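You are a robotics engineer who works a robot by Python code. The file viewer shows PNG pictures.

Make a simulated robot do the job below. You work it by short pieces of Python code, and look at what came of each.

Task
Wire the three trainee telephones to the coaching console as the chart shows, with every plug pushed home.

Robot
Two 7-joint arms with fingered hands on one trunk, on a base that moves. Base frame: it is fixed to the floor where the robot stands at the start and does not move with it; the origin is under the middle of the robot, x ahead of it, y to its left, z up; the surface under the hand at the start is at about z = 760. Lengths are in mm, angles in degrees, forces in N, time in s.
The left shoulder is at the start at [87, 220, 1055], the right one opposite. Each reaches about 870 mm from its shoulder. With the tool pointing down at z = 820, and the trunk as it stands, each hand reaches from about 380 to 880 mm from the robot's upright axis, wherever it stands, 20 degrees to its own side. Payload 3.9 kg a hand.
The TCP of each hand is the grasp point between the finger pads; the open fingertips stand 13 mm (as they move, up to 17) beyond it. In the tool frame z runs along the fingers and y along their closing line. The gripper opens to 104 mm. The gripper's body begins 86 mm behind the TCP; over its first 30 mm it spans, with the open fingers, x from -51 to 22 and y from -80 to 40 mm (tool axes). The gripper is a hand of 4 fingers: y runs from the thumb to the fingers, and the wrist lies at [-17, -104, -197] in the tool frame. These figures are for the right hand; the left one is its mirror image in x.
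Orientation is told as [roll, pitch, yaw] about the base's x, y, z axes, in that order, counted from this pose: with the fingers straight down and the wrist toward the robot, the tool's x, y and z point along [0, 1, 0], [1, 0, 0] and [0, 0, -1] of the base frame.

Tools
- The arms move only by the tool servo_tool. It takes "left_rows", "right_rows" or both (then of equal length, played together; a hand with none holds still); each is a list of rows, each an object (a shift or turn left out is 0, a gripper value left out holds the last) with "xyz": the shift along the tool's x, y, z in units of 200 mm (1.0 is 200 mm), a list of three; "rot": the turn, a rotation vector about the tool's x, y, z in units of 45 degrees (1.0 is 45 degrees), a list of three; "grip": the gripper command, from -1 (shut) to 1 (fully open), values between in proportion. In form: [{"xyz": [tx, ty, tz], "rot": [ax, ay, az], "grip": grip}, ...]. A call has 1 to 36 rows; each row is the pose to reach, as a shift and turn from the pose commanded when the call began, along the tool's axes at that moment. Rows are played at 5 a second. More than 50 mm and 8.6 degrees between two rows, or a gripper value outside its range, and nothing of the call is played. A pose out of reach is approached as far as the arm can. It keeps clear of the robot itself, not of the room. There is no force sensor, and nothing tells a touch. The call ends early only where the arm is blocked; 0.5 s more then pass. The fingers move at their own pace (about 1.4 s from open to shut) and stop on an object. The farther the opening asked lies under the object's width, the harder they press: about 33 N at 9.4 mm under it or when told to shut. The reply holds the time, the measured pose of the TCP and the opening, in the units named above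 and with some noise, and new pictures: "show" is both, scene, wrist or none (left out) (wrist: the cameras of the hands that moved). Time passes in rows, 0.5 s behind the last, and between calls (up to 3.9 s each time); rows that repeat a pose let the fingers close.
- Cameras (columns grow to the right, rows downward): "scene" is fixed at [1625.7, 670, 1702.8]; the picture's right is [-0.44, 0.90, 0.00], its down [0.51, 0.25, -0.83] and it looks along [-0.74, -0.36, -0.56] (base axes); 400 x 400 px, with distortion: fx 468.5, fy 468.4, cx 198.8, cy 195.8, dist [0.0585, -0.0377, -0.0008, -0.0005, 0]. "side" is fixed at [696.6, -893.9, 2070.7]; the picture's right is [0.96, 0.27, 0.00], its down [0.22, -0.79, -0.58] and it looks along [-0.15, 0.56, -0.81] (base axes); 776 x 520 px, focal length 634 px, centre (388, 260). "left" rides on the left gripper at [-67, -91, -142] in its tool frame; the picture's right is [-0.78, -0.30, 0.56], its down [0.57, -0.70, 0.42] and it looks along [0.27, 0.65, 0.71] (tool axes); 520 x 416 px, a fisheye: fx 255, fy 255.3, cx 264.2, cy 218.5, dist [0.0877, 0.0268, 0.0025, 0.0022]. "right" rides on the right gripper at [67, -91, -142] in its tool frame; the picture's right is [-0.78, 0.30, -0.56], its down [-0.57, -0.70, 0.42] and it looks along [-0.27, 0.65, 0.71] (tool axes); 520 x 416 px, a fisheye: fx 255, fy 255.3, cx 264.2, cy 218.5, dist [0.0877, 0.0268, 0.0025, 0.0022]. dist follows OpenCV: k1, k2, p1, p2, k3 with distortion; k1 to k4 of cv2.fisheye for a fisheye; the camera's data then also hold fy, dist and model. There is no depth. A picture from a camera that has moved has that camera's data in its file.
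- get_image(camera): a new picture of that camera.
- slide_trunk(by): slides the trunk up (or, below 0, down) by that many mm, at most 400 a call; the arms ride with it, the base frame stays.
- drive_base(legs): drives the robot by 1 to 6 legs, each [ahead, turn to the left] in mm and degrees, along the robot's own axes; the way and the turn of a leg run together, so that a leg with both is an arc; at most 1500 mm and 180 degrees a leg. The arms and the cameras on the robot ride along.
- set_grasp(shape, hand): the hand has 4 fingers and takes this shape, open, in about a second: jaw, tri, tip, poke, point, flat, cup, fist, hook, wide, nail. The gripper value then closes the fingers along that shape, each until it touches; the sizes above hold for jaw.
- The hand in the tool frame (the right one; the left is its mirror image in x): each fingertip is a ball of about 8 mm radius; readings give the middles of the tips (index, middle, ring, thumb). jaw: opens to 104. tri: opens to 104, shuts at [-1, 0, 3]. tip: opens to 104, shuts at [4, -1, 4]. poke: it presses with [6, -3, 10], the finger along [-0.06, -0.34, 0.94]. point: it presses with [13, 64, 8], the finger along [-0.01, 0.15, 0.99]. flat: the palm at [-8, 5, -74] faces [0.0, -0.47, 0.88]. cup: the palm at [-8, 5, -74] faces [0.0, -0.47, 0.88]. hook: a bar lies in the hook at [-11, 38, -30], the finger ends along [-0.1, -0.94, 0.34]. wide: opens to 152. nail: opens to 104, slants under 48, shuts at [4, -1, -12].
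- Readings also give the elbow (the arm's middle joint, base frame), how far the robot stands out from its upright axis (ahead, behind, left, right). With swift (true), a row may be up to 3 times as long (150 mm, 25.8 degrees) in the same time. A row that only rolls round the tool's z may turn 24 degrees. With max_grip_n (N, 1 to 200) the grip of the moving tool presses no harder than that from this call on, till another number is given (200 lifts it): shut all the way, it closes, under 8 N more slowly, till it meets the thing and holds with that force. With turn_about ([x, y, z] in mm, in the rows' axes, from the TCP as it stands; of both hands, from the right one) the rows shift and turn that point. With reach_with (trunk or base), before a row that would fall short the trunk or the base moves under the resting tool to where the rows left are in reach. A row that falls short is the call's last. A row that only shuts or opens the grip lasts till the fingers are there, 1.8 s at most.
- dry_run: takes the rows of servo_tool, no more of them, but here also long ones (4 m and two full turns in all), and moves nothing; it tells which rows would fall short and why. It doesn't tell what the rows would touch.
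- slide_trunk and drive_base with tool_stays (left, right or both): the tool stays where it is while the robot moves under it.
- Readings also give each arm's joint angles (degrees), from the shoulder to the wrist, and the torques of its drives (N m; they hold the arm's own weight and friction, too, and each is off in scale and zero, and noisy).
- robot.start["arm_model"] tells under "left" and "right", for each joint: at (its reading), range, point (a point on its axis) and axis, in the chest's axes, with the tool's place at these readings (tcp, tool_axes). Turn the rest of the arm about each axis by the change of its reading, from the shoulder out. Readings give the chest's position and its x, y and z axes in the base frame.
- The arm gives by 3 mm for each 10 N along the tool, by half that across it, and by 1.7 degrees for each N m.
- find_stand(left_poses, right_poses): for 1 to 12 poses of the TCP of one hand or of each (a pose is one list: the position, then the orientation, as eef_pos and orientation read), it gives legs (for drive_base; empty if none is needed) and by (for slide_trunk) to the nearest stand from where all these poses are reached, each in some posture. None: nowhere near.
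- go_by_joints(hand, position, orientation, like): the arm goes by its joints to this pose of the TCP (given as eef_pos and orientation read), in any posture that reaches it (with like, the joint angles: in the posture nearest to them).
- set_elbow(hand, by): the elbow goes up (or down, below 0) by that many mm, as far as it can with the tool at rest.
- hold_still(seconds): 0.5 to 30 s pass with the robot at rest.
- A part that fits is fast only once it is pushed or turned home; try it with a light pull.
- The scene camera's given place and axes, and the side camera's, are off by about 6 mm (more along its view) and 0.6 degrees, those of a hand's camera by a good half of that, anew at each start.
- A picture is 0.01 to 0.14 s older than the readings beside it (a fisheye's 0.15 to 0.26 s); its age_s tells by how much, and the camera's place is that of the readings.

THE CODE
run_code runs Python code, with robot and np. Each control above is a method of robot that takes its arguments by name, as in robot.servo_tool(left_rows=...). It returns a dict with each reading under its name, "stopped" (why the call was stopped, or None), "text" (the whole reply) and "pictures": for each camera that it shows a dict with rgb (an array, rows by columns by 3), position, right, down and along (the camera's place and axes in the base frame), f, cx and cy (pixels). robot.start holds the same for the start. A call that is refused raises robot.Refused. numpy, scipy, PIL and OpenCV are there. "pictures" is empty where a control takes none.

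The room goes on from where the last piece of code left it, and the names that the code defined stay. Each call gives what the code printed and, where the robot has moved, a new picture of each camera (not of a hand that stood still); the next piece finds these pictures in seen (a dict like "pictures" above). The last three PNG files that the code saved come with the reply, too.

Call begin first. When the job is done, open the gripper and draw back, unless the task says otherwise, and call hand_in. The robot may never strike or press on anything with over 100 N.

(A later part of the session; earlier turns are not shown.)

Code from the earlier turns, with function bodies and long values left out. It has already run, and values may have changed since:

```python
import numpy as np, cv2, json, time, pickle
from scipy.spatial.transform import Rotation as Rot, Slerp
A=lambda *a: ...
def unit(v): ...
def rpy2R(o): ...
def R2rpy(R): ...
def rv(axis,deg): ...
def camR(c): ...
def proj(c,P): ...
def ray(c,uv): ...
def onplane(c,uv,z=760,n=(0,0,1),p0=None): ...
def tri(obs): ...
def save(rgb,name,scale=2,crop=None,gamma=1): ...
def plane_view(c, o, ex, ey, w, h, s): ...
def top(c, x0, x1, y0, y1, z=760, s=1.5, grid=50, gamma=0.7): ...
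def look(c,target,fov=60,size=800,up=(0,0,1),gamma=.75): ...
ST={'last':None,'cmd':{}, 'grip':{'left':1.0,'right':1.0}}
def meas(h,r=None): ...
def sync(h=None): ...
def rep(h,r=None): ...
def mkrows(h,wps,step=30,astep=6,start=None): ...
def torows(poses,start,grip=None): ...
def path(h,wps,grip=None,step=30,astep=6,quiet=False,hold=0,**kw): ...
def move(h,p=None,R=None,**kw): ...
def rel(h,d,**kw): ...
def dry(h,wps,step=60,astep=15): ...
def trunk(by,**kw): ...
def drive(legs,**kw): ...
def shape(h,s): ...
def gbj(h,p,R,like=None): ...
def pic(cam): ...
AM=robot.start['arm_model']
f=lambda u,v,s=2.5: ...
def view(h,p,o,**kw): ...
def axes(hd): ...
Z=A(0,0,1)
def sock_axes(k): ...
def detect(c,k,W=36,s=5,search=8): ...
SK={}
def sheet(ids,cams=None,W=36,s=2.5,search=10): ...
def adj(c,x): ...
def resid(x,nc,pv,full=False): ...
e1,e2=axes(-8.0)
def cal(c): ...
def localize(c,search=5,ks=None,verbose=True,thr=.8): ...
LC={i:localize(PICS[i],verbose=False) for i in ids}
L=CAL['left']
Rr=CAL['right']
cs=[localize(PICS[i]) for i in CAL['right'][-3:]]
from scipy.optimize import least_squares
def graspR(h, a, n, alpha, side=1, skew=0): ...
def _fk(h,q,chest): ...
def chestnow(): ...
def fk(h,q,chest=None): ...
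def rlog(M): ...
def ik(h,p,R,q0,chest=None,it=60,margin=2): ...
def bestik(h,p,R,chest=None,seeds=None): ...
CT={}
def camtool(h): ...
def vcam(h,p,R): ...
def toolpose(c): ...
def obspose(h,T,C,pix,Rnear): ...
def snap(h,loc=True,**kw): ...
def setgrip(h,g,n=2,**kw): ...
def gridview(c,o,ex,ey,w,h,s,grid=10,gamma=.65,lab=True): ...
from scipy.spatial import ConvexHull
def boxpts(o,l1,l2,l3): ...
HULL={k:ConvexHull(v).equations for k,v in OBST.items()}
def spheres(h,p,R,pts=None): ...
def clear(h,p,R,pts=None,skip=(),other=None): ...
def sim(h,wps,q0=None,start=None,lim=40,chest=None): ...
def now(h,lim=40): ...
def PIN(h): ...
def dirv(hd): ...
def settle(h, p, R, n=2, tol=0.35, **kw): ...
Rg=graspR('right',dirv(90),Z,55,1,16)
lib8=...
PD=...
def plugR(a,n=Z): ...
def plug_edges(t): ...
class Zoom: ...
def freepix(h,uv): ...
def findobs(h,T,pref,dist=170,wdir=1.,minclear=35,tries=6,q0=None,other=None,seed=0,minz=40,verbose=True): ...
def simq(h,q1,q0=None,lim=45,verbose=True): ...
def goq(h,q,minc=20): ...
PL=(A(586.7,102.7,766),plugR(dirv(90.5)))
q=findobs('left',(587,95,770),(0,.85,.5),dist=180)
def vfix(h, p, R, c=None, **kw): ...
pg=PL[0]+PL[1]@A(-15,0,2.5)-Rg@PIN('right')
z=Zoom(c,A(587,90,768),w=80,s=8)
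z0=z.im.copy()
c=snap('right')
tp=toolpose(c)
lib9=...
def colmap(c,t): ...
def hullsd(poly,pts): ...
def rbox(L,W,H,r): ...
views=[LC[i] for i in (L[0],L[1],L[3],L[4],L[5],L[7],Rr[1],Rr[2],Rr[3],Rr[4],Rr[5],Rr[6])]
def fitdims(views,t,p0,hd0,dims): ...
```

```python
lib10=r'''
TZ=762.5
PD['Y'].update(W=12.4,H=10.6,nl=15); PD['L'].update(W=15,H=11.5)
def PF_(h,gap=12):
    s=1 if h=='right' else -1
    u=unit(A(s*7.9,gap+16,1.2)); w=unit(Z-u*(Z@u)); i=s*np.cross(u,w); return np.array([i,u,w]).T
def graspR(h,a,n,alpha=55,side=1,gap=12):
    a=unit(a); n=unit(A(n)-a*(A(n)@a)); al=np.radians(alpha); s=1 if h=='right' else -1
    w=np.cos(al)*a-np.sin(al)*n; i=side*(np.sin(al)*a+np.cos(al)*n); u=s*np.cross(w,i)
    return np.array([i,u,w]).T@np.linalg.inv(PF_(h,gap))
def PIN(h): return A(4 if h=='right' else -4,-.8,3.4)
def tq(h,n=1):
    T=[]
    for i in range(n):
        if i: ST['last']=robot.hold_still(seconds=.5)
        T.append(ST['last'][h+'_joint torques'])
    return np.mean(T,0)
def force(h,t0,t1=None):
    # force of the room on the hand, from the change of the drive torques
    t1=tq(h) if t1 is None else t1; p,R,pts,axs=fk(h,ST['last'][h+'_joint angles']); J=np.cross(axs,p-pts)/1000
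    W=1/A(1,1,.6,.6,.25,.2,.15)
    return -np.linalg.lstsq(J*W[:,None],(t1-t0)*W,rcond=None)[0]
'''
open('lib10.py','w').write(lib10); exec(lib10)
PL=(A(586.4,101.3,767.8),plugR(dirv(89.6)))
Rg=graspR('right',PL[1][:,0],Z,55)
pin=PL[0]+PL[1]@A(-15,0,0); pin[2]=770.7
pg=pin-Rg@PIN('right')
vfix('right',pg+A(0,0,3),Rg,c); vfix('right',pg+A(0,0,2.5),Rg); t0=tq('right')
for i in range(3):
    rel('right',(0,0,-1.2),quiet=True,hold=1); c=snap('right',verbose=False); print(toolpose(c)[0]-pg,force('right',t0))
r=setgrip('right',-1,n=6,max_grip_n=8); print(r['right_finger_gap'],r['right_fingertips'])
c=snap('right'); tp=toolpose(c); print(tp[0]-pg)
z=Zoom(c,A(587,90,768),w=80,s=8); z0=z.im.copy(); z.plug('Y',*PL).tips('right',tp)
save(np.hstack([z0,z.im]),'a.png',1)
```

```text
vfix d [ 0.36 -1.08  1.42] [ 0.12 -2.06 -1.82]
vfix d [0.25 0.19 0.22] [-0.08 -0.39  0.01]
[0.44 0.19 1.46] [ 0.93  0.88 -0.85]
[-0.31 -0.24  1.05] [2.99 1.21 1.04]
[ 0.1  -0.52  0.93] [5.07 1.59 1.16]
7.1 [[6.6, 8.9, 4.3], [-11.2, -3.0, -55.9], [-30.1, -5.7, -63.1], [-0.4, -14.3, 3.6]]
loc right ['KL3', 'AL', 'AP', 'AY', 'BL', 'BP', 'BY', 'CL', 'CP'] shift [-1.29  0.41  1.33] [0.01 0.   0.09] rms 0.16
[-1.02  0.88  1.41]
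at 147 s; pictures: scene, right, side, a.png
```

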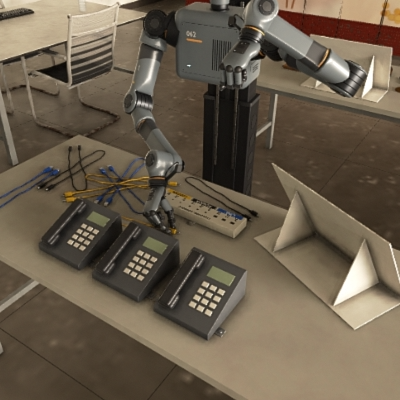

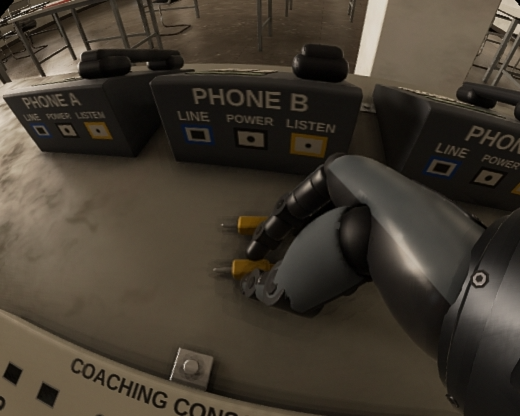

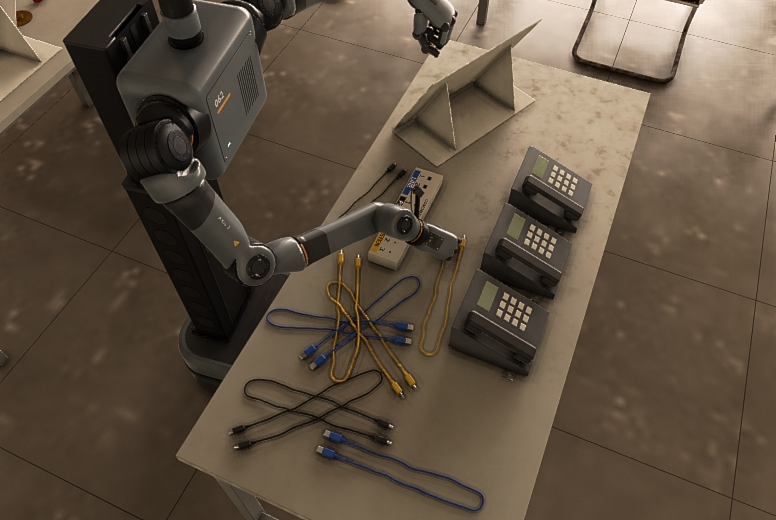

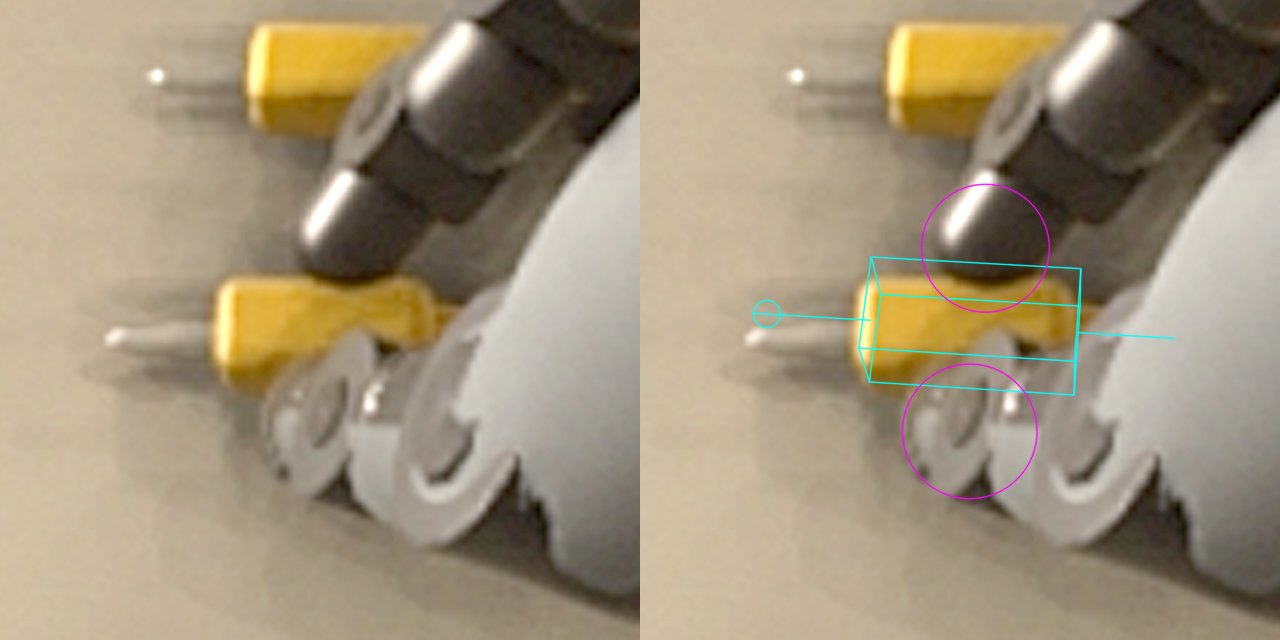

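```python
rel('right',(0,0,15),step=4,quiet=True); r=ST['last']; print(r['right_finger_gap'],r['right_fingertips'])
c1=snap('right'); tp1=toolpose(c1)
rel('right',(0,0,60),step=10,quiet=True); r=ST['last']; print(r['right_finger_gap'],r['right_fingertips'])
c2=snap('right'); tp2=toolpose(c2)
save(np.hstack([Zoom(cc,t[0]+t[1]@A(10,0,8),w=80,s=8).im for cc,t in((c1,tp1),(c2,tp2))]),'a.png',1)
```

```text
6.7 [[8.1, 9.3, 4.3], [-10.4, -3.4, -54.1], [-29.9, -6.1, -62.4], [-0.4, -14.3, 3.6]]
loc right ['KL2', 'KL3', 'AL', 'AP', 'AY', 'BL', 'BP', 'BY', 'CL', 'CP'] shift [-0.84  0.25  0.66] [ 0.04  0.06 -0.01] rms 0.14
6.7 [[8.1, 9.3, 4.3], [-10.4, -3.4, -54.1], [-29.8, -5.6, -61.4], [-0.4, -14.3, 3.6]]
loc right ['KL1', 'KL2', 'KL3', 'AL', 'AP', 'AY', 'BL', 'BP'] shift [0.18 0.81 0.23] [-0.12 -0.13  0.05] rms 0.08
at 151 s; pictures: scene, right, side, a.png
```

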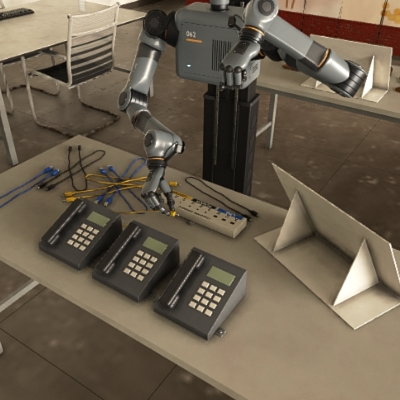

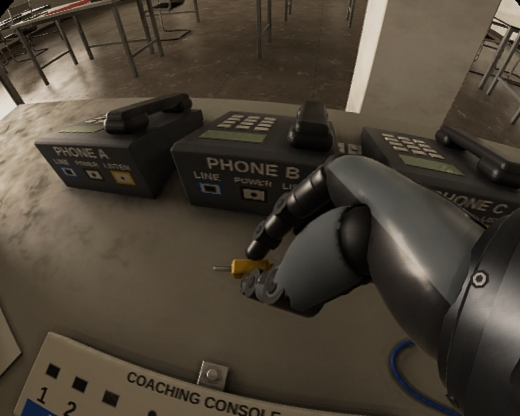

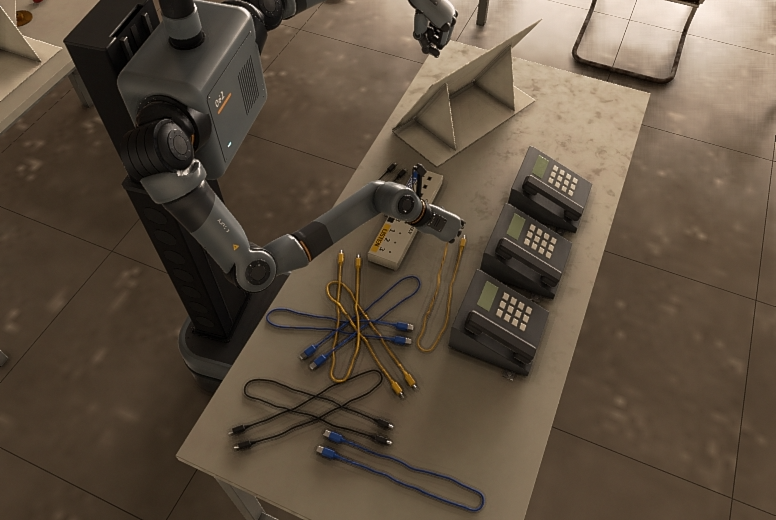

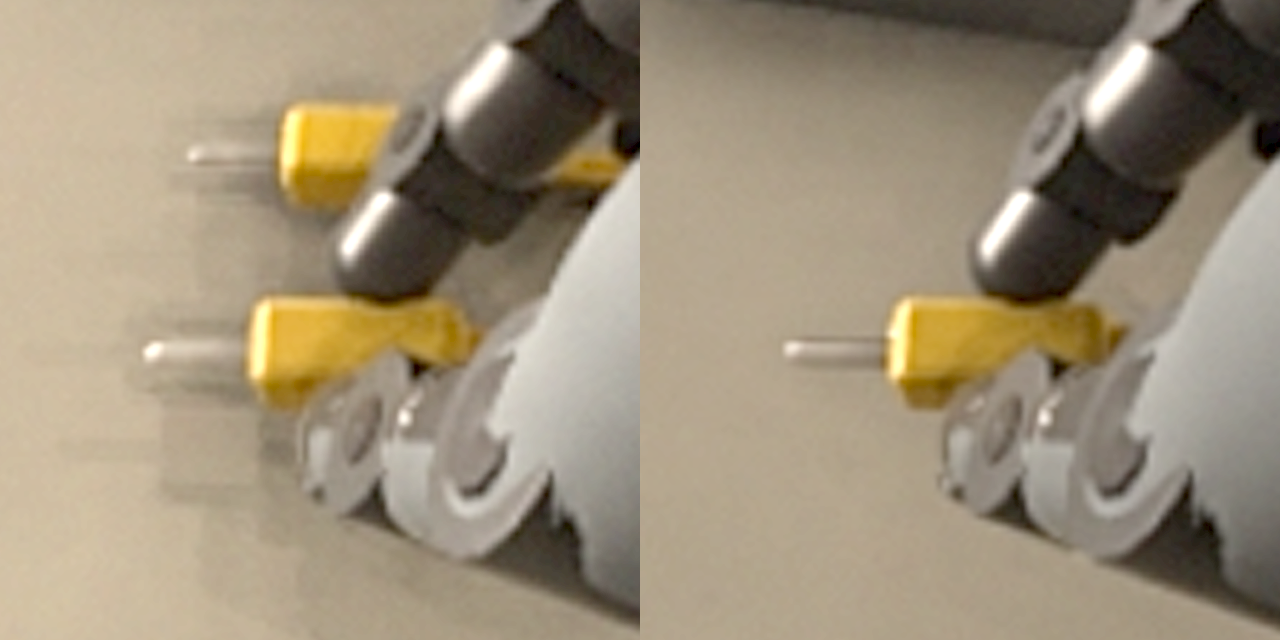

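```python
src=lib8[lib8.index('def findobs'):lib8.index('def simq')]
src=src.replace("for i in range(tries):\n        s=least_squares(res,np.clip(qn+(i>0)*rs.randn(7)*25,rg[:,0]+5,rg[:,1]-5),max_nfev=50,x_scale=20)",
"sd=[qn]+[A(v) for v in OSEED]\n    for i in range(tries):\n        s=least_squares(res,np.clip(sd[i%len(sd)]+(i>=len(sd))*rs.randn(7)*20,rg[:,0]+5,rg[:,1]-5),max_nfev=60,x_scale=20)").replace('tries=6','tries=8')
OSEED=[[38,42,-58,107,37,-56,29],[47,59,-57,98,104,-53,-21],[42,36,-30,89,86,-62,-8],[26,31,-53,100,4,-40,43],[60,40,-70,90,70,-60,20],[30,50,-40,120,30,-30,0],[40,30,-50,90,20,-100,90]]
lib11='OSEED='+repr(OSEED)+'\n'+src; open('lib11.py','w').write(lib11); exec(lib11)
move('right',(570,-30,900),None,step=15); print(ST['last']['right_finger_gap'])
p,R=meas('right'); T=p+R@A(10,0,8)
t0_=time.time(); q=findobs('left',T,(0.1,1,.15),dist=160); simq('left',q); print(time.time()-t0_)
```

```text
right t 153.1 pos [571.9 -31.2 900.4] rpy [ 34.3   6.8 -14.6] gap 6.7 err [ 1.9 -1.2  0.4] [-0.01 -0.22 -0.05] 
   q [ 20.   32.9 -43.5 109.5  16.7 -59.7  85.8] elbow [ 196.7 -355.5 1017. ] stopped None
6.7
obs left cost 0.2 q [ 19.  19. -17.  78. 109. -93.  89.] cam [590. 140. 925.] d 161 dir [0.09 0.98 0.16] pix [371. 136.] {'console': (40, 'hand14')}
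simq left {'chart': (-16, 'fore'), 'console': (40, 'hand14')}
4.397247552871704
at 153 s; pictures: scene, right, side
```

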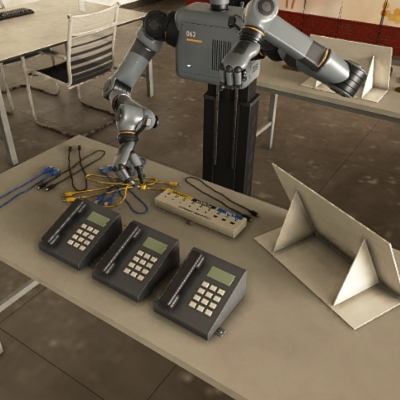

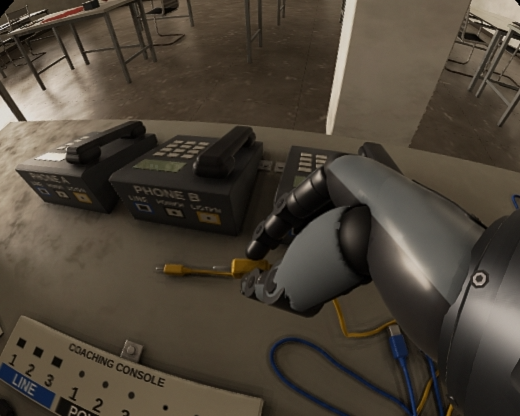

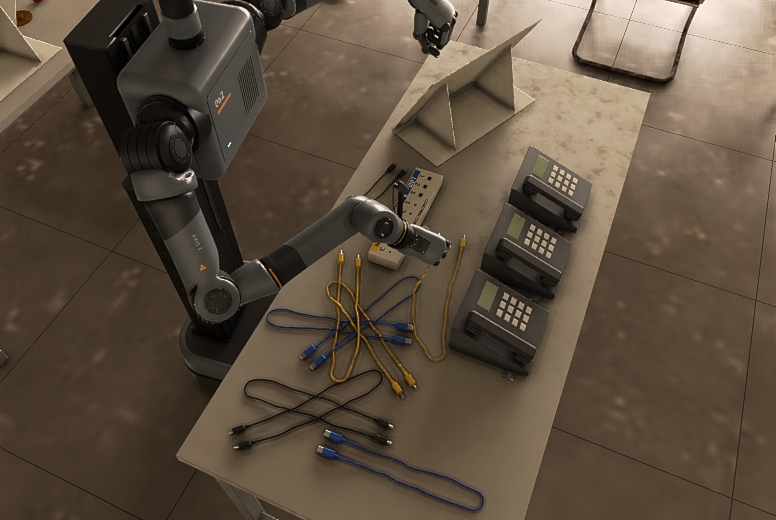

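```python
lib12=r'''
def cmin(h,q,oth,ch):
    p,R,pts,_=_fk(h,q,ch); P,r,nm=spheres(h,p,R,pts); m=[]
    for k,E in HULL.items(): m.append(((P@E[:,:3].T+E[:,3]).max(1)-r).min()-(10 if k=='chart' else 0))
    m.append((P[:,2]-TZ-r).min()-10); m.append((np.linalg.norm(P[:,None]-oth[0][None],axis=2)-r[:,None]-oth[1][None]).min()-5)
    Pl=(P[:28]-ch[0])@ch[1]; m.append((np.maximum(Pl[:,0]-125,abs(Pl[:,1])-150)-r[:28]).min())
    return min(m)
def planq(h,q1,want=35,n=400,seed=0):
    o='left' if h=='right' else 'right'; oth=spheres(o,*meas(o),fk(o,ST['last'][o+'_joint angles'])[2])[:2]; ch=chestnow()
    q0=A(ST['last'][h+'_joint angles']); q1=A(q1); rg=A(AM[h]['range']); rs=np.random.RandomState(seed)
    want=min(want,cmin(h,q0,oth,ch)-3,cmin(h,q1,oth,ch)-3)
    def ok(a,b):
        m=max(3,int(np.abs(b-a).max()/4)); ts=np.linspace(0,1,m+1)[1:]; ts=ts[np.argsort(abs(ts-.5))]
        return all(cmin(h,a+(b-a)*t,oth,ch)>=want for t in ts)
    if ok(q0,q1): return [q1],want
    best=None
    for i in range(n):
        v=np.clip(q0+(q1-q0)*rs.uniform(.2,.8)+rs.randn(7)*(8+30*i/n),rg[:,0]+10,rg[:,1]-10); ln=np.linalg.norm(v-q0)+np.linalg.norm(v-q1)
        if best and ln>best[0]: continue
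        if cmin(h,v,oth,ch)>want+15 and ok(q0,v) and ok(v,q1): best=(ln,v)
    if best is None: raise RuntimeError('no route')
    return [best[1],q1],want
def goq(h,q,want=35,stepq=30):
    vs,w=planq(h,q,want); cur=A(ST['last'][h+'_joint angles'])
    for v in vs:
        n=int(np.ceil(np.abs(v-cur).max()/stepq))
        for i in range(1,n+1):
            qq=cur+(v-cur)*i/n; p,R,_,_=fk(h,qq)
            r=robot.go_by_joints(hand=h,position=[float(x) for x in p],orientation=[float(x) for x in R2rpy(R)],like=[float(x) for x in qq]); ST['last']=r; ST['cmd'][h]=(p,R)
            dq=np.abs(A(r[h+'_joint angles'])-qq).max()
            if r['stopped'] or dq>15: rep(h); print(qq); sync(h); raise RuntimeError('joint move off plan')
        cur=v
    print('goq vias',len(vs)-1,'clear %.0f'%w); rep(h)
'''
open('lib12.py','w').write(lib12); exec(lib12)
q=findobs('left',T,(0.1,1,.4),dist=160,minclear=45)
goq('left',q); now('left')
cL=snap('left'); cR=snap('right')
save(np.hstack([Zoom(cL,T,w=70,s=9,up=Z).im,Zoom(cR,T,w=70,s=9).im]),'a.png',1)
```

```text
obs left cost 2.2 q [ 34.  25. -31.  84.  38. -96.  29.] cam [ 559.   96. 1029.] d 174 dir [-0.09  0.66  0.74] pix [476.  44.] {}
goq vias 1 clear 35
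left t 157.7 pos [562.6 163.7 854.7] rpy [-0.9 33.6 -6.3] gap 0.0 err [-0.17  0.04 -0.21] [-0.15  0.13  0.16] 
   q [ 33.7  24.7 -30.8  83.9  37.3 -96.5  29.1] elbow [ 266.3  311.7 1041.3] stopped None
left clear {}
loc left ['KL1', 'KL2', 'KL3', 'KP1', 'KP2', 'KP3', 'KY1', 'KY2', 'KY3', 'BL', 'BP', 'BY', 'CL'] shift [-0.35 -0.36  0.81] [-0.01 -0.02 -0.03] rms 0.10
loc right ['KL1', 'KL2', 'KL3', 'KP1', 'KP2', 'KP3', 'KY1', 'BL', 'BP', 'BY'] shift [ 1.15 -0.44 -0.42] [-0.05 -0.14  0.11] rms 0.07
at 159 s; pictures: scene, left, side, a.png
```

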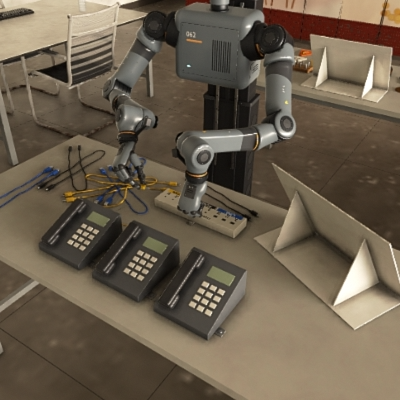

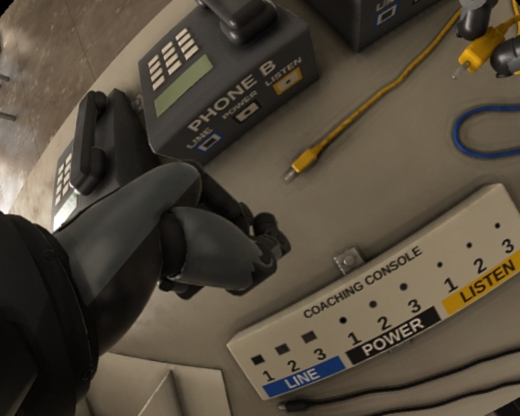

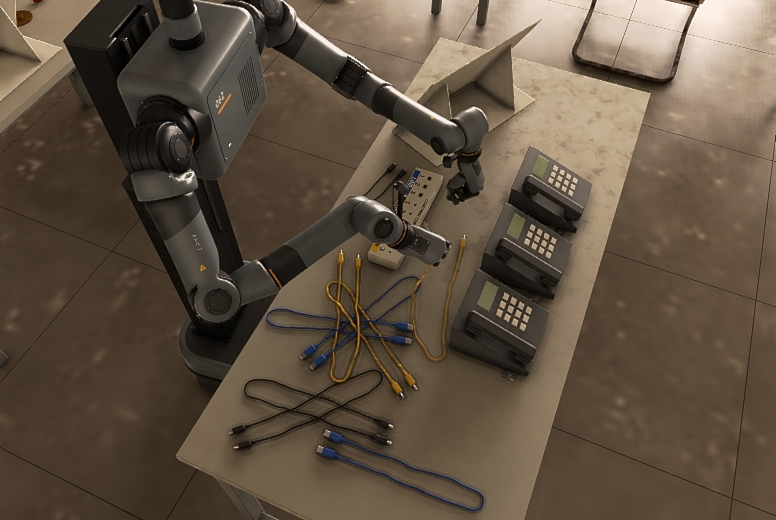

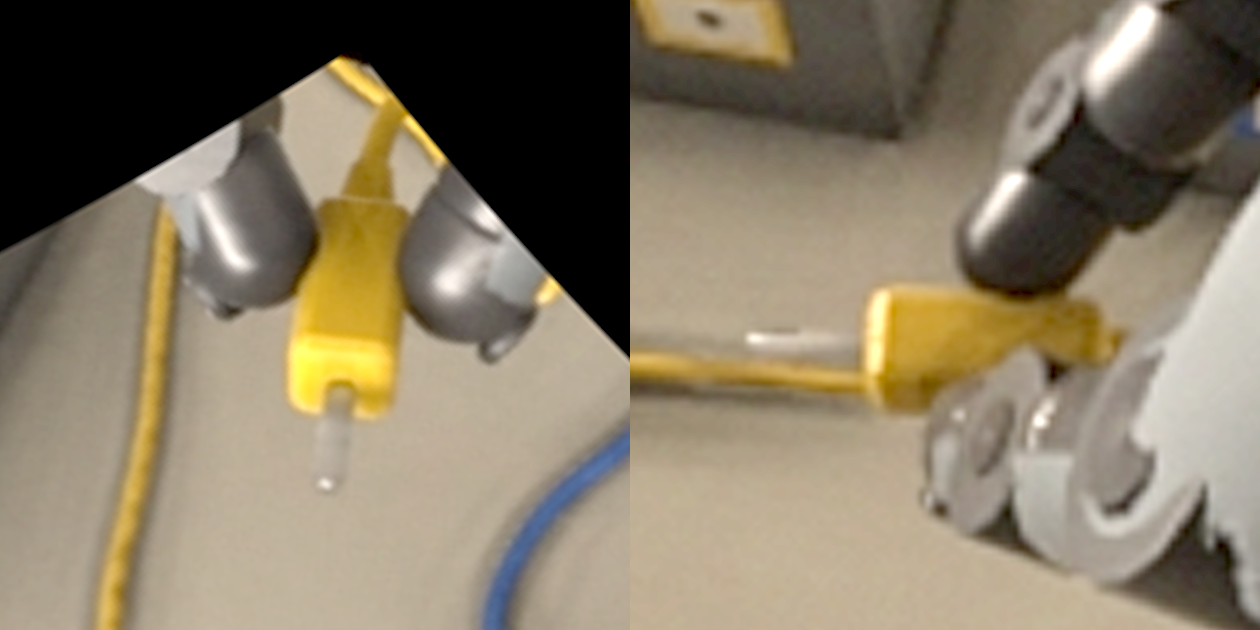

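```python
lib13=r'''
def fitplug(t,ann,p0,R0_,prior=(20,20,20,30,30,30)):
    # ann: list of (zoom, name or local point, u, v)
    d=PD[t]; NP={'tip':A(d['nl']-(d['nw']/2 if d['rnd'] and t=='Y' else 0),0,0),'base':A(0,0,0),'rear':A(-d['L'],0,0),'boot':A(-d['L']-10,0,0)}
    def pose(x): return p0+R0_@x[:3],R0_@Rot.from_rotvec(np.radians(x[3:])).as_matrix()
    def res(x):
        p,R=pose(x); o=[]
        for a in ann:
            z,n,u,v=a[:4]; P=NP[n] if isinstance(n,str) else A(n)
            if len(a)>4:   # only across the axis
                q0,q1=z.px(p+R@P),z.px(p+R@(P+A(1,0,0))); dd=unit(q1-q0); e=(A(u,v)-q0); o+=[(e[0]*dd[1]-e[1]*dd[0])/z.s/.3,0]
            else: o+=list((z.px(p+R@P)-A(u,v))/z.s/.3)
        return np.r_[o,x/A(prior)]
    s=least_squares(res,np.zeros(6)); print('fit dx',s.x,'res mm',np.round(s.fun[:-6]*.3,1)); return pose(s.x)
def intool(P,tp): return tp[1].T@(P[0]-tp[0]),tp[1].T@P[1]
def inworld(G,tp): return tp[0]+tp[1]@G[0],tp[1]@G[1]
def toolfor(G,P):
    R=P[1]@G[1].T; return P[0]-R@G[0],R
def sockpose(k,d=0,n=None):
    # pose of the plug (front face of its body) d mm short of the socket's face
    if k[0]=='K': return SK[k]+d*Z,plugR(-Z,-e1 if n is None else n)
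    return SK[k]-d*e1,plugR(e1,Z if n is None else n)
def both(zs,name='a.png',raw=None):
    save(np.hstack([z.im for z in zs]),name,1)
'''
open('lib13.py','w').write(lib13); exec(lib13)
G0=intool(PL,(pg,Rg)); tp=toolpose(cR); P0=inworld(G0,tp)
zl=Zoom(cL,T,w=70,s=9,up=Z); zr=Zoom(cR,T,w=70,s=9)
P1=fitplug('Y',[(zl,'tip',327,480),(zr,'tip',131,340),(zl,'base',340,391),(zr,'base',243,347),(zl,'rear',369,196,1)],*P0,prior=(20,20,20,5,30,30))
G=intool(P1,tp)
zl.plug('Y',*P1); zr.plug('Y',*P1)
r=setgrip('right',-1,n=5,max_grip_n=25); print(r['right_finger_gap'],r['right_fingertips'])
cL2=snap('left'); cR2=snap('right')
P2=inworld(G,toolpose(cR2))
both([zl,zr]); both([Zoom(cL2,T,w=70,s=9,up=Z).plug('Y',*P2),Zoom(cR2,T,w=70,s=9).plug('Y',*P2)],'b.png')
```

```text
fit dx [-0.11  1.13 -0.36 -0.   -6.18  1.47] res mm [-0.3 -0.1 -0.4  0.2 -0.2 -0.3  0.2  0.5  0.1  0. ]
6.7 [[6.7, 7.8, 4.4], [-11.2, -2.8, -57.2], [-30.6, -5.0, -64.2], [-0.1, -13.7, 3.6]]
loc left ['KL1', 'KL2', 'KL3', 'KP1', 'KP2', 'KP3', 'KY1', 'KY2', 'KY3', 'BL', 'BP', 'BY', 'CL'] shift [-0.32 -0.48  0.82] [-0.   -0.04 -0.03] rms 0.11
loc right ['KL1', 'KL2', 'KL3', 'KP1', 'KP2', 'KP3', 'KY1', 'BL', 'BP', 'BY'] shift [ 1.17 -0.38 -0.36] [-0.05 -0.13  0.11] rms 0.07
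at 161 s; pictures: scene, side, a.png, b.png
```

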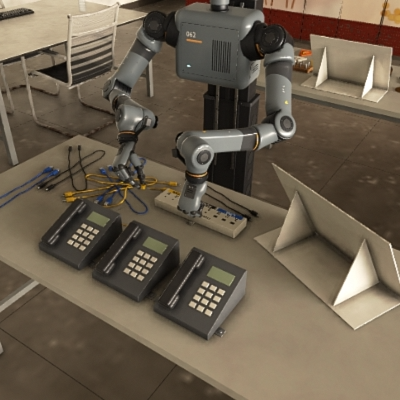

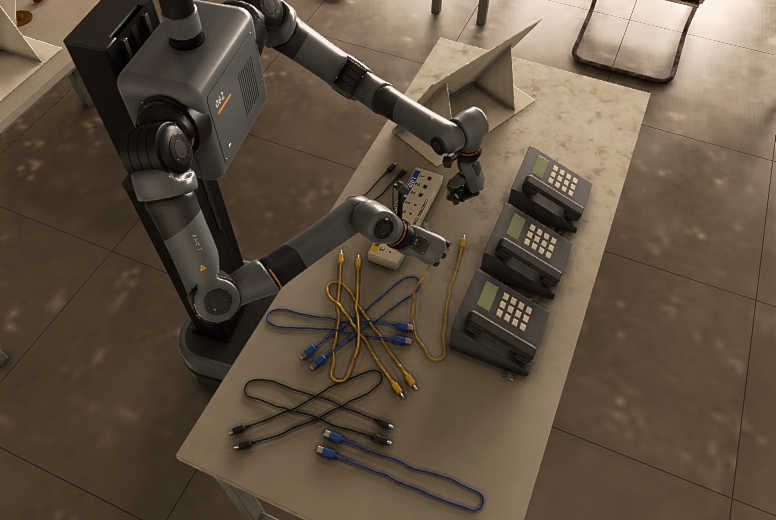

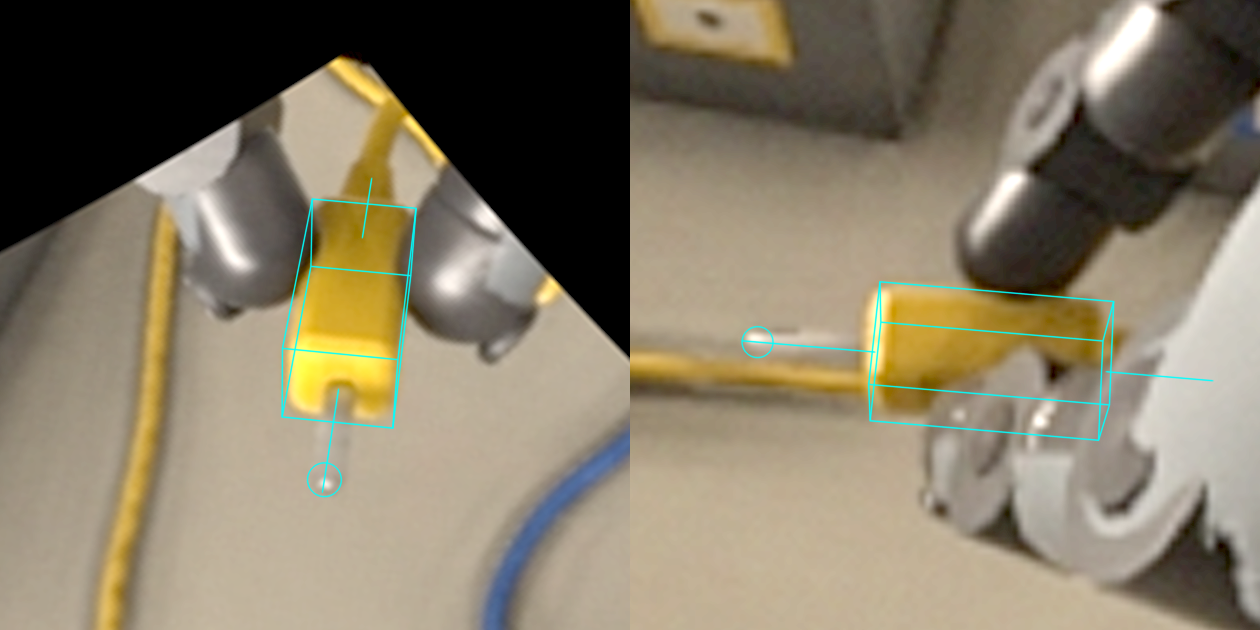

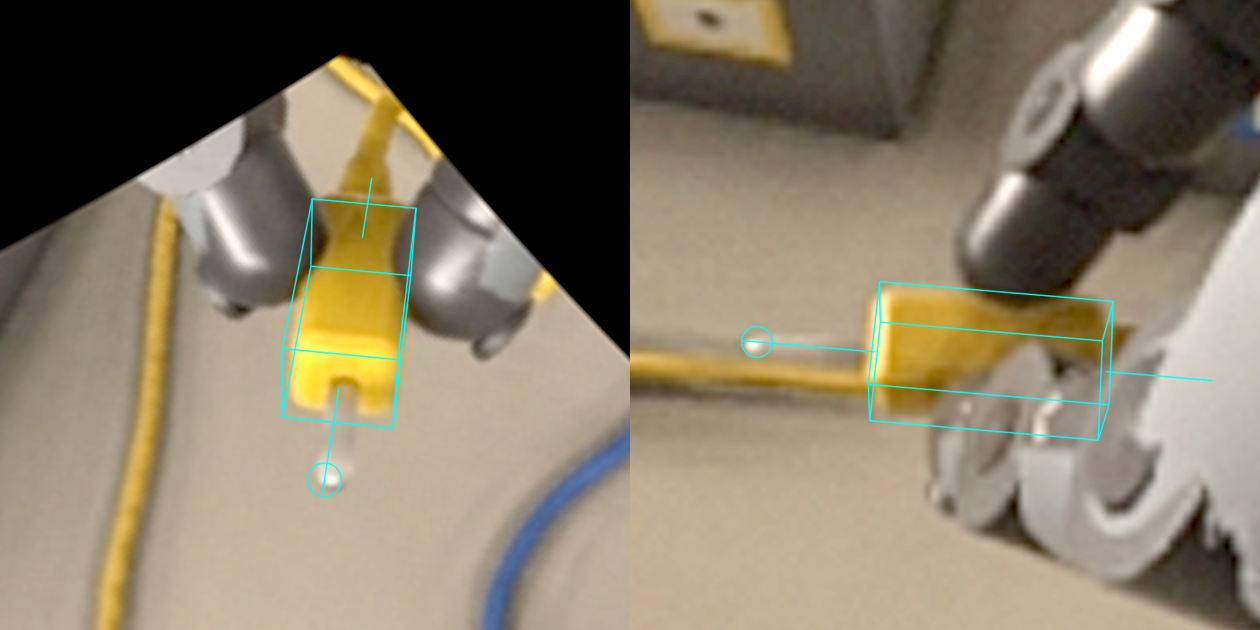

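```python
PD['Y'].update(W=11.2,H=11.2)
pI,RI=toolfor(G,sockpose('CY',25)); print(pI,R2rpy(RI))
wps=[((570,-150,900),None),(pI+A(-40,0,80),RI),(pI+A(-25,0,0),RI),(pI,RI)]
qI=sim('right',wps); dry('right',wps)
oth=(pI,RI,fk('right',qI)[2])
q=findobs('left',SK['CY']-8*e1,(-.35,.85,.35),dist=160,other=oth)
q=findobs('left',SK['CY']-8*e1,(-.35,-.8,.45),dist=160,other=oth)
```

```text
[ 609.48 -164.72  806.05] [  28.44    5.44 -114.43]
sim right maxerr 0 minmargin 6 q [ 28.  -8. -19.  57. -36. -97. 153.] {'phoneC': (29, 'hand5'), 'hsC': (34, 'hand5')}
12 every row is in reach
right fingertips at the last pose, as now bent (base frame): [[614.0, -177.0, 805.0], [575.0, -153.0, 851.0], [558.0, -142.0, 849.0], [616.0, -155.0, 805.0]]
obs left cost 3.7 q [ 57.  33. -71.  70.  23.  -6.  -7.] cam [597.  73. 970.] d 300 dir [-0.16  0.81  0.57] pix [418.  52.] {'hsB': (40, 'hand5'), 'other': (45, 'hand18/hand17')}
obs left cost 8.3 q [ 76.  -8. -76.  49.   6. -87.  15.] cam [ 497. -203. 1051.] d 293 dir [-0.51 -0.11  0.85] pix [475.  88.] {'other': (45, 'hand5/hand18')}
at 161 s; pictures: scene, side
```

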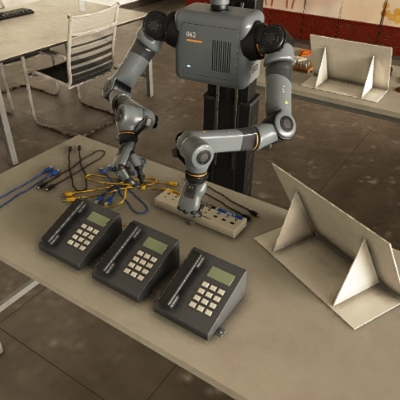

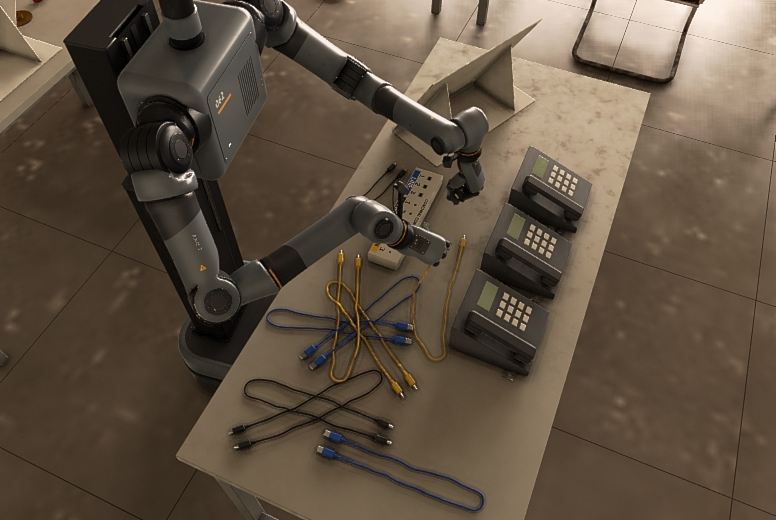

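```python
path('right',wps,step=20,astep=5); now('right')
q=findobs('left',SK['CY']-10*e1,(-.35,.85,.35),dist=160)
goq('left',q)
cR=snap('right'); cL=snap('left')
P=inworld(G,toolpose(cR)); print(P[0]-sockpose('CY',25)[0])
T=SK['CY']-20*e1
zl=Zoom(cL,T,w=70,s=9,up=Z); zr=Zoom(cR,T,w=70,s=9)
both([zl.plug('Y',*P),zr.plug('Y',*P)])
```

```text
right t 167.8 pos [ 608.8 -166.   806.2] rpy [  28.5    5.4 -114.5] gap 6.6 err [-0.68 -1.28  0.15] [-0.06 -0.03 -0.08] 
   q [  29.5   -0.8  -30.7   59.8  -22.3 -100.7  158.8] elbow [ 238.7 -187.3 1005.9] stopped None
right clear {'phoneC': (30, 'hand5'), 'hsC': (35, 'hand5')}
obs left cost 4.3 q [ 28.  38. -51.  94.  21. -55.  49.] cam [507.  75. 967.] d 326 dir [-0.42  0.75  0.51] pix [475.  45.] {'phoneB': (40, 'hand2'), 'hsB': (45, 'hand2'), 'other': (45, 'hand18/hand17')}
goq vias 0 clear 29
left t 170.2 pos [606.7 122.  817.8] rpy [ -2.6   0.2 -10.1] gap 0.0 err [-0.62  1.02  0.49] [ 0.09 -0.18 -0.02] 
   q [ 28.1  37.6 -50.7  93.7  20.6 -54.7  48.8] elbow [ 229.8  369.8 1047.5] stopped None
no sockets seen
loc left ['KY1', 'BP', 'BY', 'CL', 'CP', 'CY'] shift [-0.35 -0.37 -0.73] [ 0.2   0.02 -0.04] rms 0.12
[ 0.01 -2.33  0.82]
at 171 s; pictures: scene, right, left, side, a.png
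```

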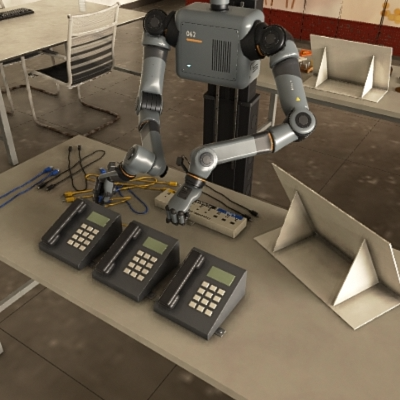

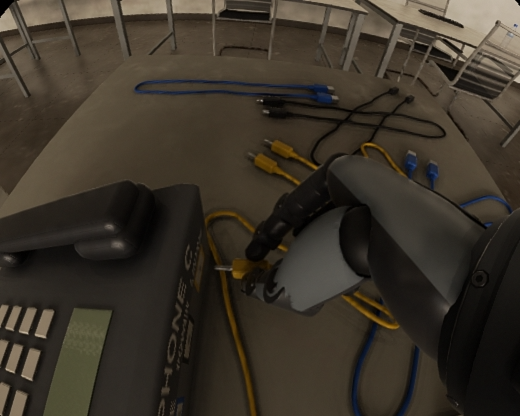

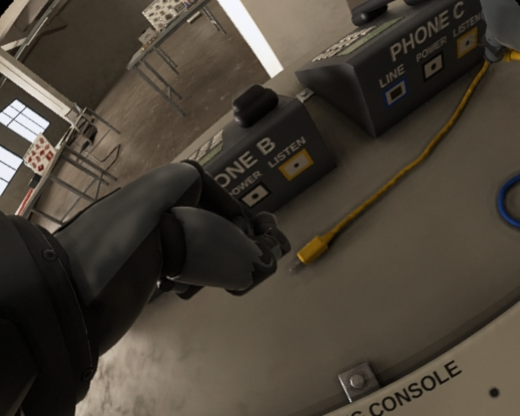

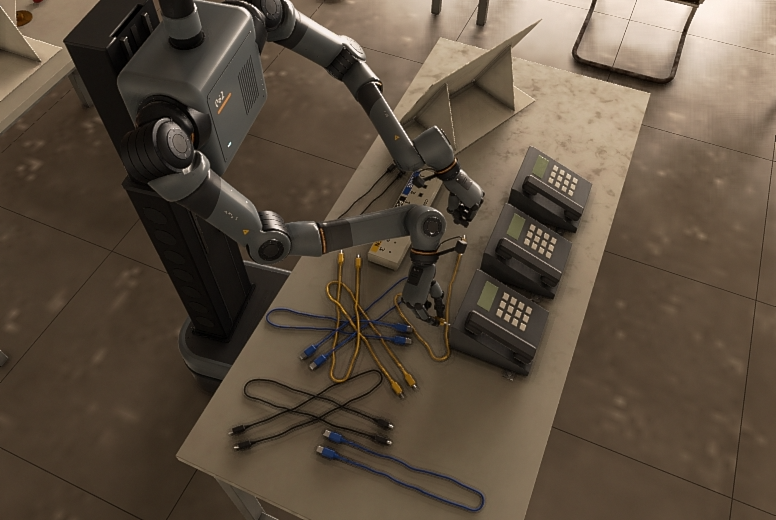

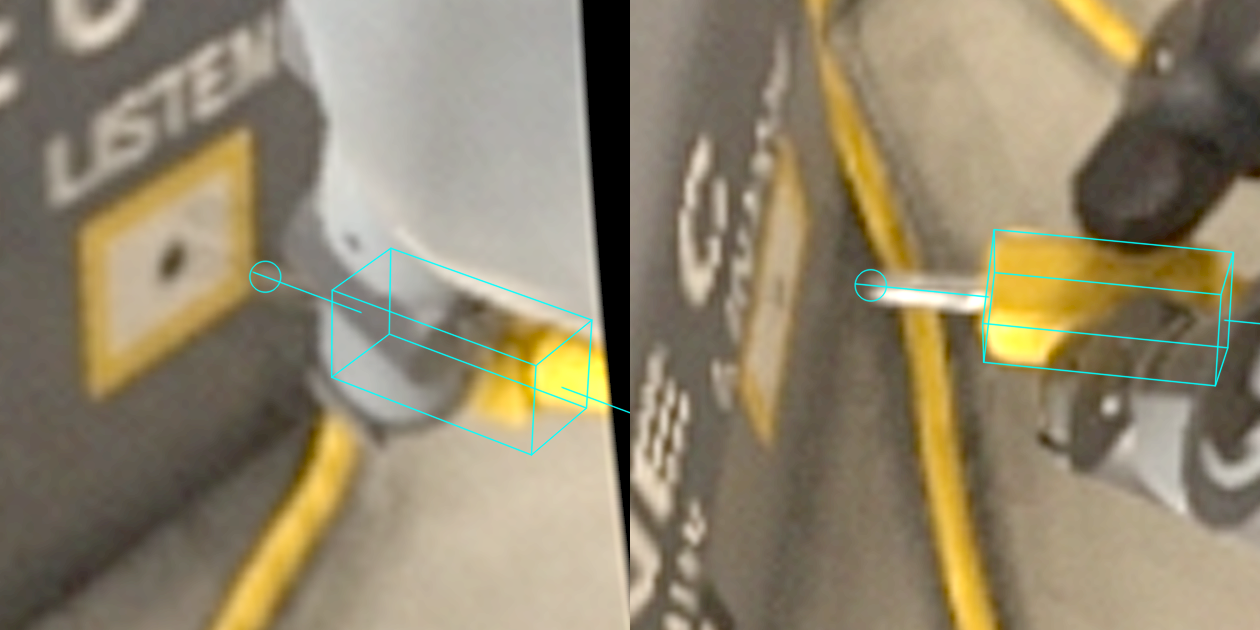

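```python
rel('right',-25*e1,quiet=True)
p,R=meas('right'); P=inworld(G,(p,R)); T=P[0]+5*e1
q=findobs('left',T,(0.0,.95,.25),dist=180,wdir=2,minclear=28,minz=35,tries=12)
goq('left',q,want=25)
cR=snap('right'); cL=snap('left')
P=inworld(G,toolpose(cR))
zl=Zoom(cL,T,w=70,s=9,up=Z); zr=Zoom(cR,T,w=70,s=9)
both([zl,zr])
```

```text
obs left cost 3.6 q [ 17.  18. -19.  88.  92. -98. 117.] cam [581. 120. 917.] d 311 dir [-0.09  0.92  0.38] pix [476. 142.] {'console': (32, 'hand4'), 'other': (37, 'hand5/fore')}
Traceback (most recent call last):
  File "code30", line 5, in <module>
    goq('left',q,want=25)
    ~~~^^^^^^^^^^^^^^^^^^
RuntimeError: no route
at 172 s; pictures: scene, right, side
```

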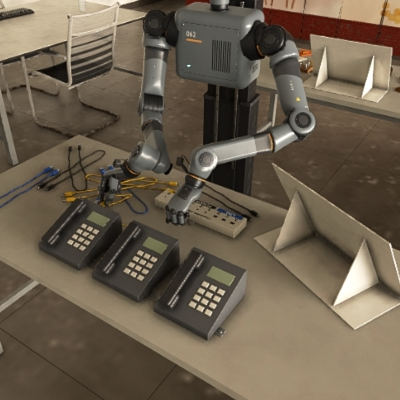

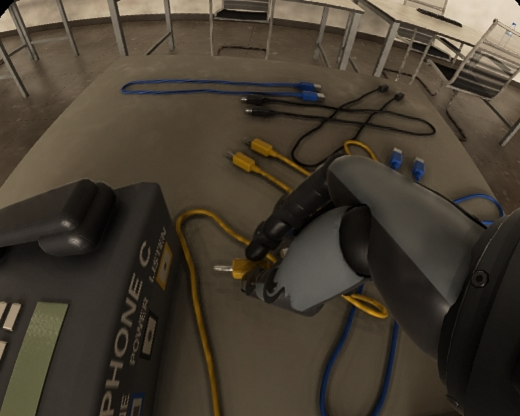

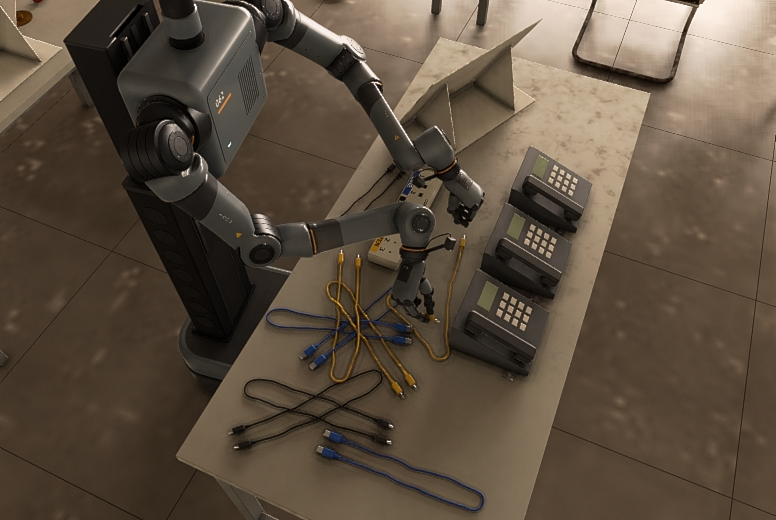

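```python
lib14=r'''
def planq(h,q1,want=35,n=1500,seed=0):
    o='left' if h=='right' else 'right'; oth=spheres(o,*meas(o),fk(o,ST['last'][o+'_joint angles'])[2])[:2]; ch=chestnow()
    q0=A(ST['last'][h+'_joint angles']); q1=A(q1); rg=A(AM[h]['range']); rs=np.random.RandomState(seed)
    m0=cmin(h,q0,oth,ch)-3; m1=cmin(h,q1,oth,ch)-3
    def good(q): return cmin(h,q,oth,ch)>=min(want,m0+.4*np.abs(q-q0).max(),m1+.4*np.abs(q-q1).max())
    def ok(a,b):
        m=max(2,int(np.abs(b-a).max()/3)); ts=np.linspace(0,1,m+1)[1:]; ts=ts[np.argsort(abs(ts-.5))]
        return all(good(a+(b-a)*t) for t in ts)
    if ok(q0,q1): return [q1],min(want,m0,m1)
    Ta=[(q0,-1)]; Tb=[(q1,-1)]; lo=np.maximum(np.minimum(q0,q1)-35,rg[:,0]+8); hi=np.minimum(np.maximum(q0,q1)+35,rg[:,1]-8); W=A(2,2,1.5,1.5,1,1,.7)
    def ext(T,q):
        i=int(np.argmin(np.linalg.norm((A([t[0] for t in T])-q)*W,axis=1))); a=T[i][0]; d=np.abs(q-a).max(); b=q if d<12 else a+(q-a)*12/d
        if ok(a,b): T.append((b,i)); return 2 if d<12 else 1
        return 0
    def trace(T):
        i=len(T)-1; o=[]
        while i>=0: o.append(T[i][0]); i=T[i][1]
        return o
    for it in range(n):
        X,Y=(Ta,Tb) if it%2 else (Tb,Ta)
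        if ext(X,rs.uniform(lo,hi)):
            s=1
            while s==1: s=ext(Y,X[-1][0])
            if s==2:
                P=trace(Ta)[::-1]+trace(Tb)[1:]; out=[]; i=0
                while i<len(P)-1:
                    j=len(P)-1
                    while j>i+1 and not ok(P[i],P[j]): j-=1
                    out.append(P[j]); i=j
                return out,min(want,m0,m1)
    raise RuntimeError('no route')
'''
open('lib14.py','w').write(lib14); exec(lib14)
cR=snap('right'); cL=snap('left')
P=inworld(G,toolpose(cR))
zl=Zoom(cL,T,w=70,s=9,up=Z); zr=Zoom(cR,T,w=70,s=9)
both([zl,zr])
t0_=time.time(); print(planq('left',q,want=30),time.time()-t0_)
```

```text
loc right ['CP', 'CY'] shift [-0.35  0.11  0.09] [ 0.02 -0.01 -0.04] rms 0.03
loc left ['KY1', 'BP', 'BY', 'CL', 'CP', 'CY'] shift [-0.74  0.09  0.15] [ 0.2   0.02 -0.06] rms 0.12
([array([ 27.76,  31.92, -32.08,  94.54,  64.6 , -90.39,  80.63]), array([ 16.75,  18.29, -19.13,  87.85,  91.62, -97.7 , 116.63])], np.float64(29.105358880840186)) 0.4265291690826416
at 173 s; pictures: scene, side, a.png
```

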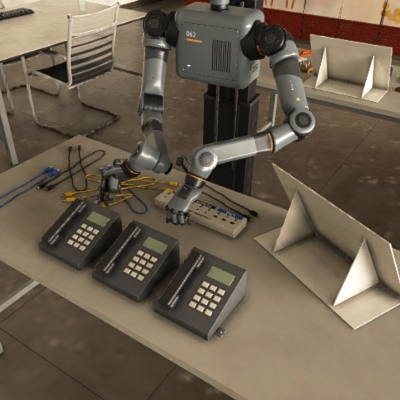

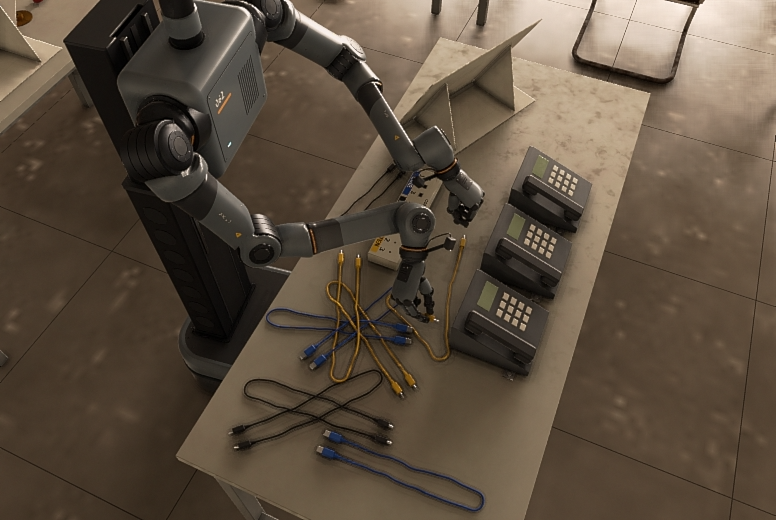

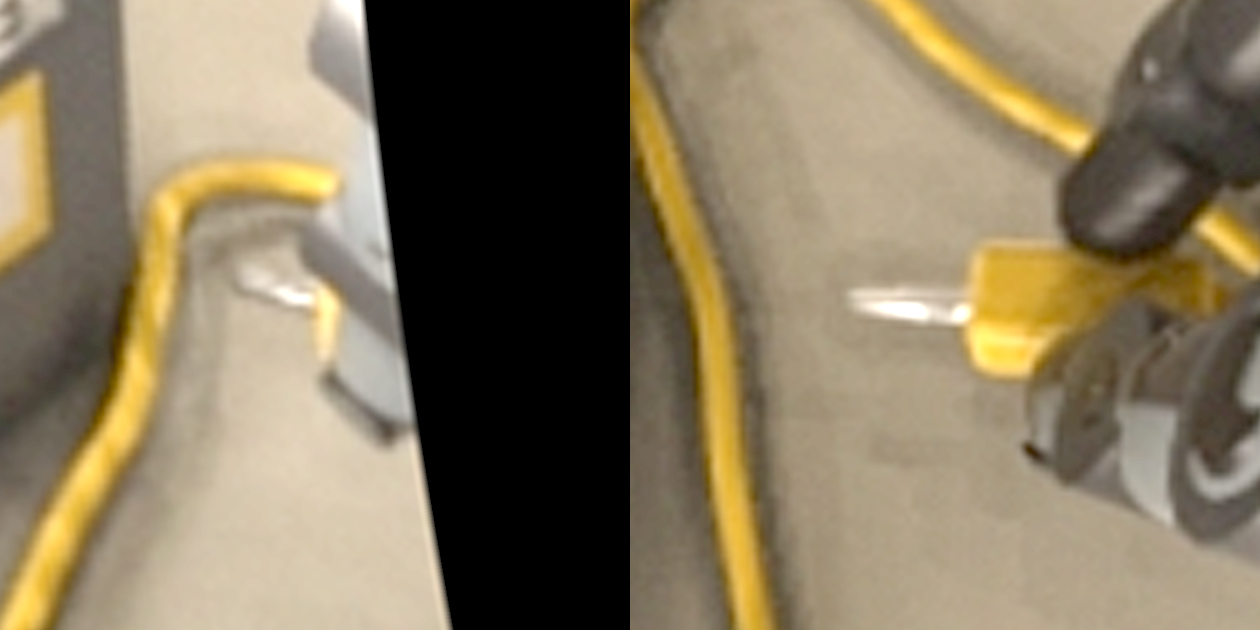

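```python
P1=fitplug('Y',[(zl,'tip',250,275),(zr,'tip',232,300),(zl,'base',305,299,1),(zr,'base',345,309),(zr,A(-26,-5.6,5.6),575,250,1)],*P,prior=(2,2,2,5,8,3))
G=intool(P1,toolpose(cR))
goq('left',q,want=30)
cR=snap('right'); cL=snap('left')
P=inworld(G,toolpose(cR))
zl=Zoom(cL,T,w=70,s=9,up=Z); zr=Zoom(cR,T,w=70,s=9); a=np.hstack([zl.im,zr.im])
save(np.vstack([a,np.hstack([zl.plug('Y',*P).im,zr.plug('Y',*P).im])])[100:-100],'a.png',1)
```

```text
fit dx [-0.71 -0.65 -0.71  2.18  1.05  1.31] res mm [-0.6  0.4 -0.1 -0.2  0.3  0.   0.6 -0.3 -0.2  0. ]
goq vias 1 clear 29
left t 177.3 pos [446.1  -5.9 889.5] rpy [ 122.2   65.6 -164.8] gap 0.0 err [-0.6   0.54 -0.42] [-0.02  0.08 -0.03] 
   q [ 16.8  18.1 -19.   87.7  91.5 -97.8 116.7] elbow [187.2 298.6 989.1] stopped None
loc right ['CP', 'CY'] shift [-0.27 -0.11  0.14] [ 0.03 -0.01 -0.03] rms 0.02
loc left ['KP1', 'KP2', 'KP3', 'KY1', 'KY2', 'KY3'] shift [2.62 0.62 0.76] [-0.04  0.01  0.12] rms 0.03
at 178 s; pictures: scene, left, side, a.png
```

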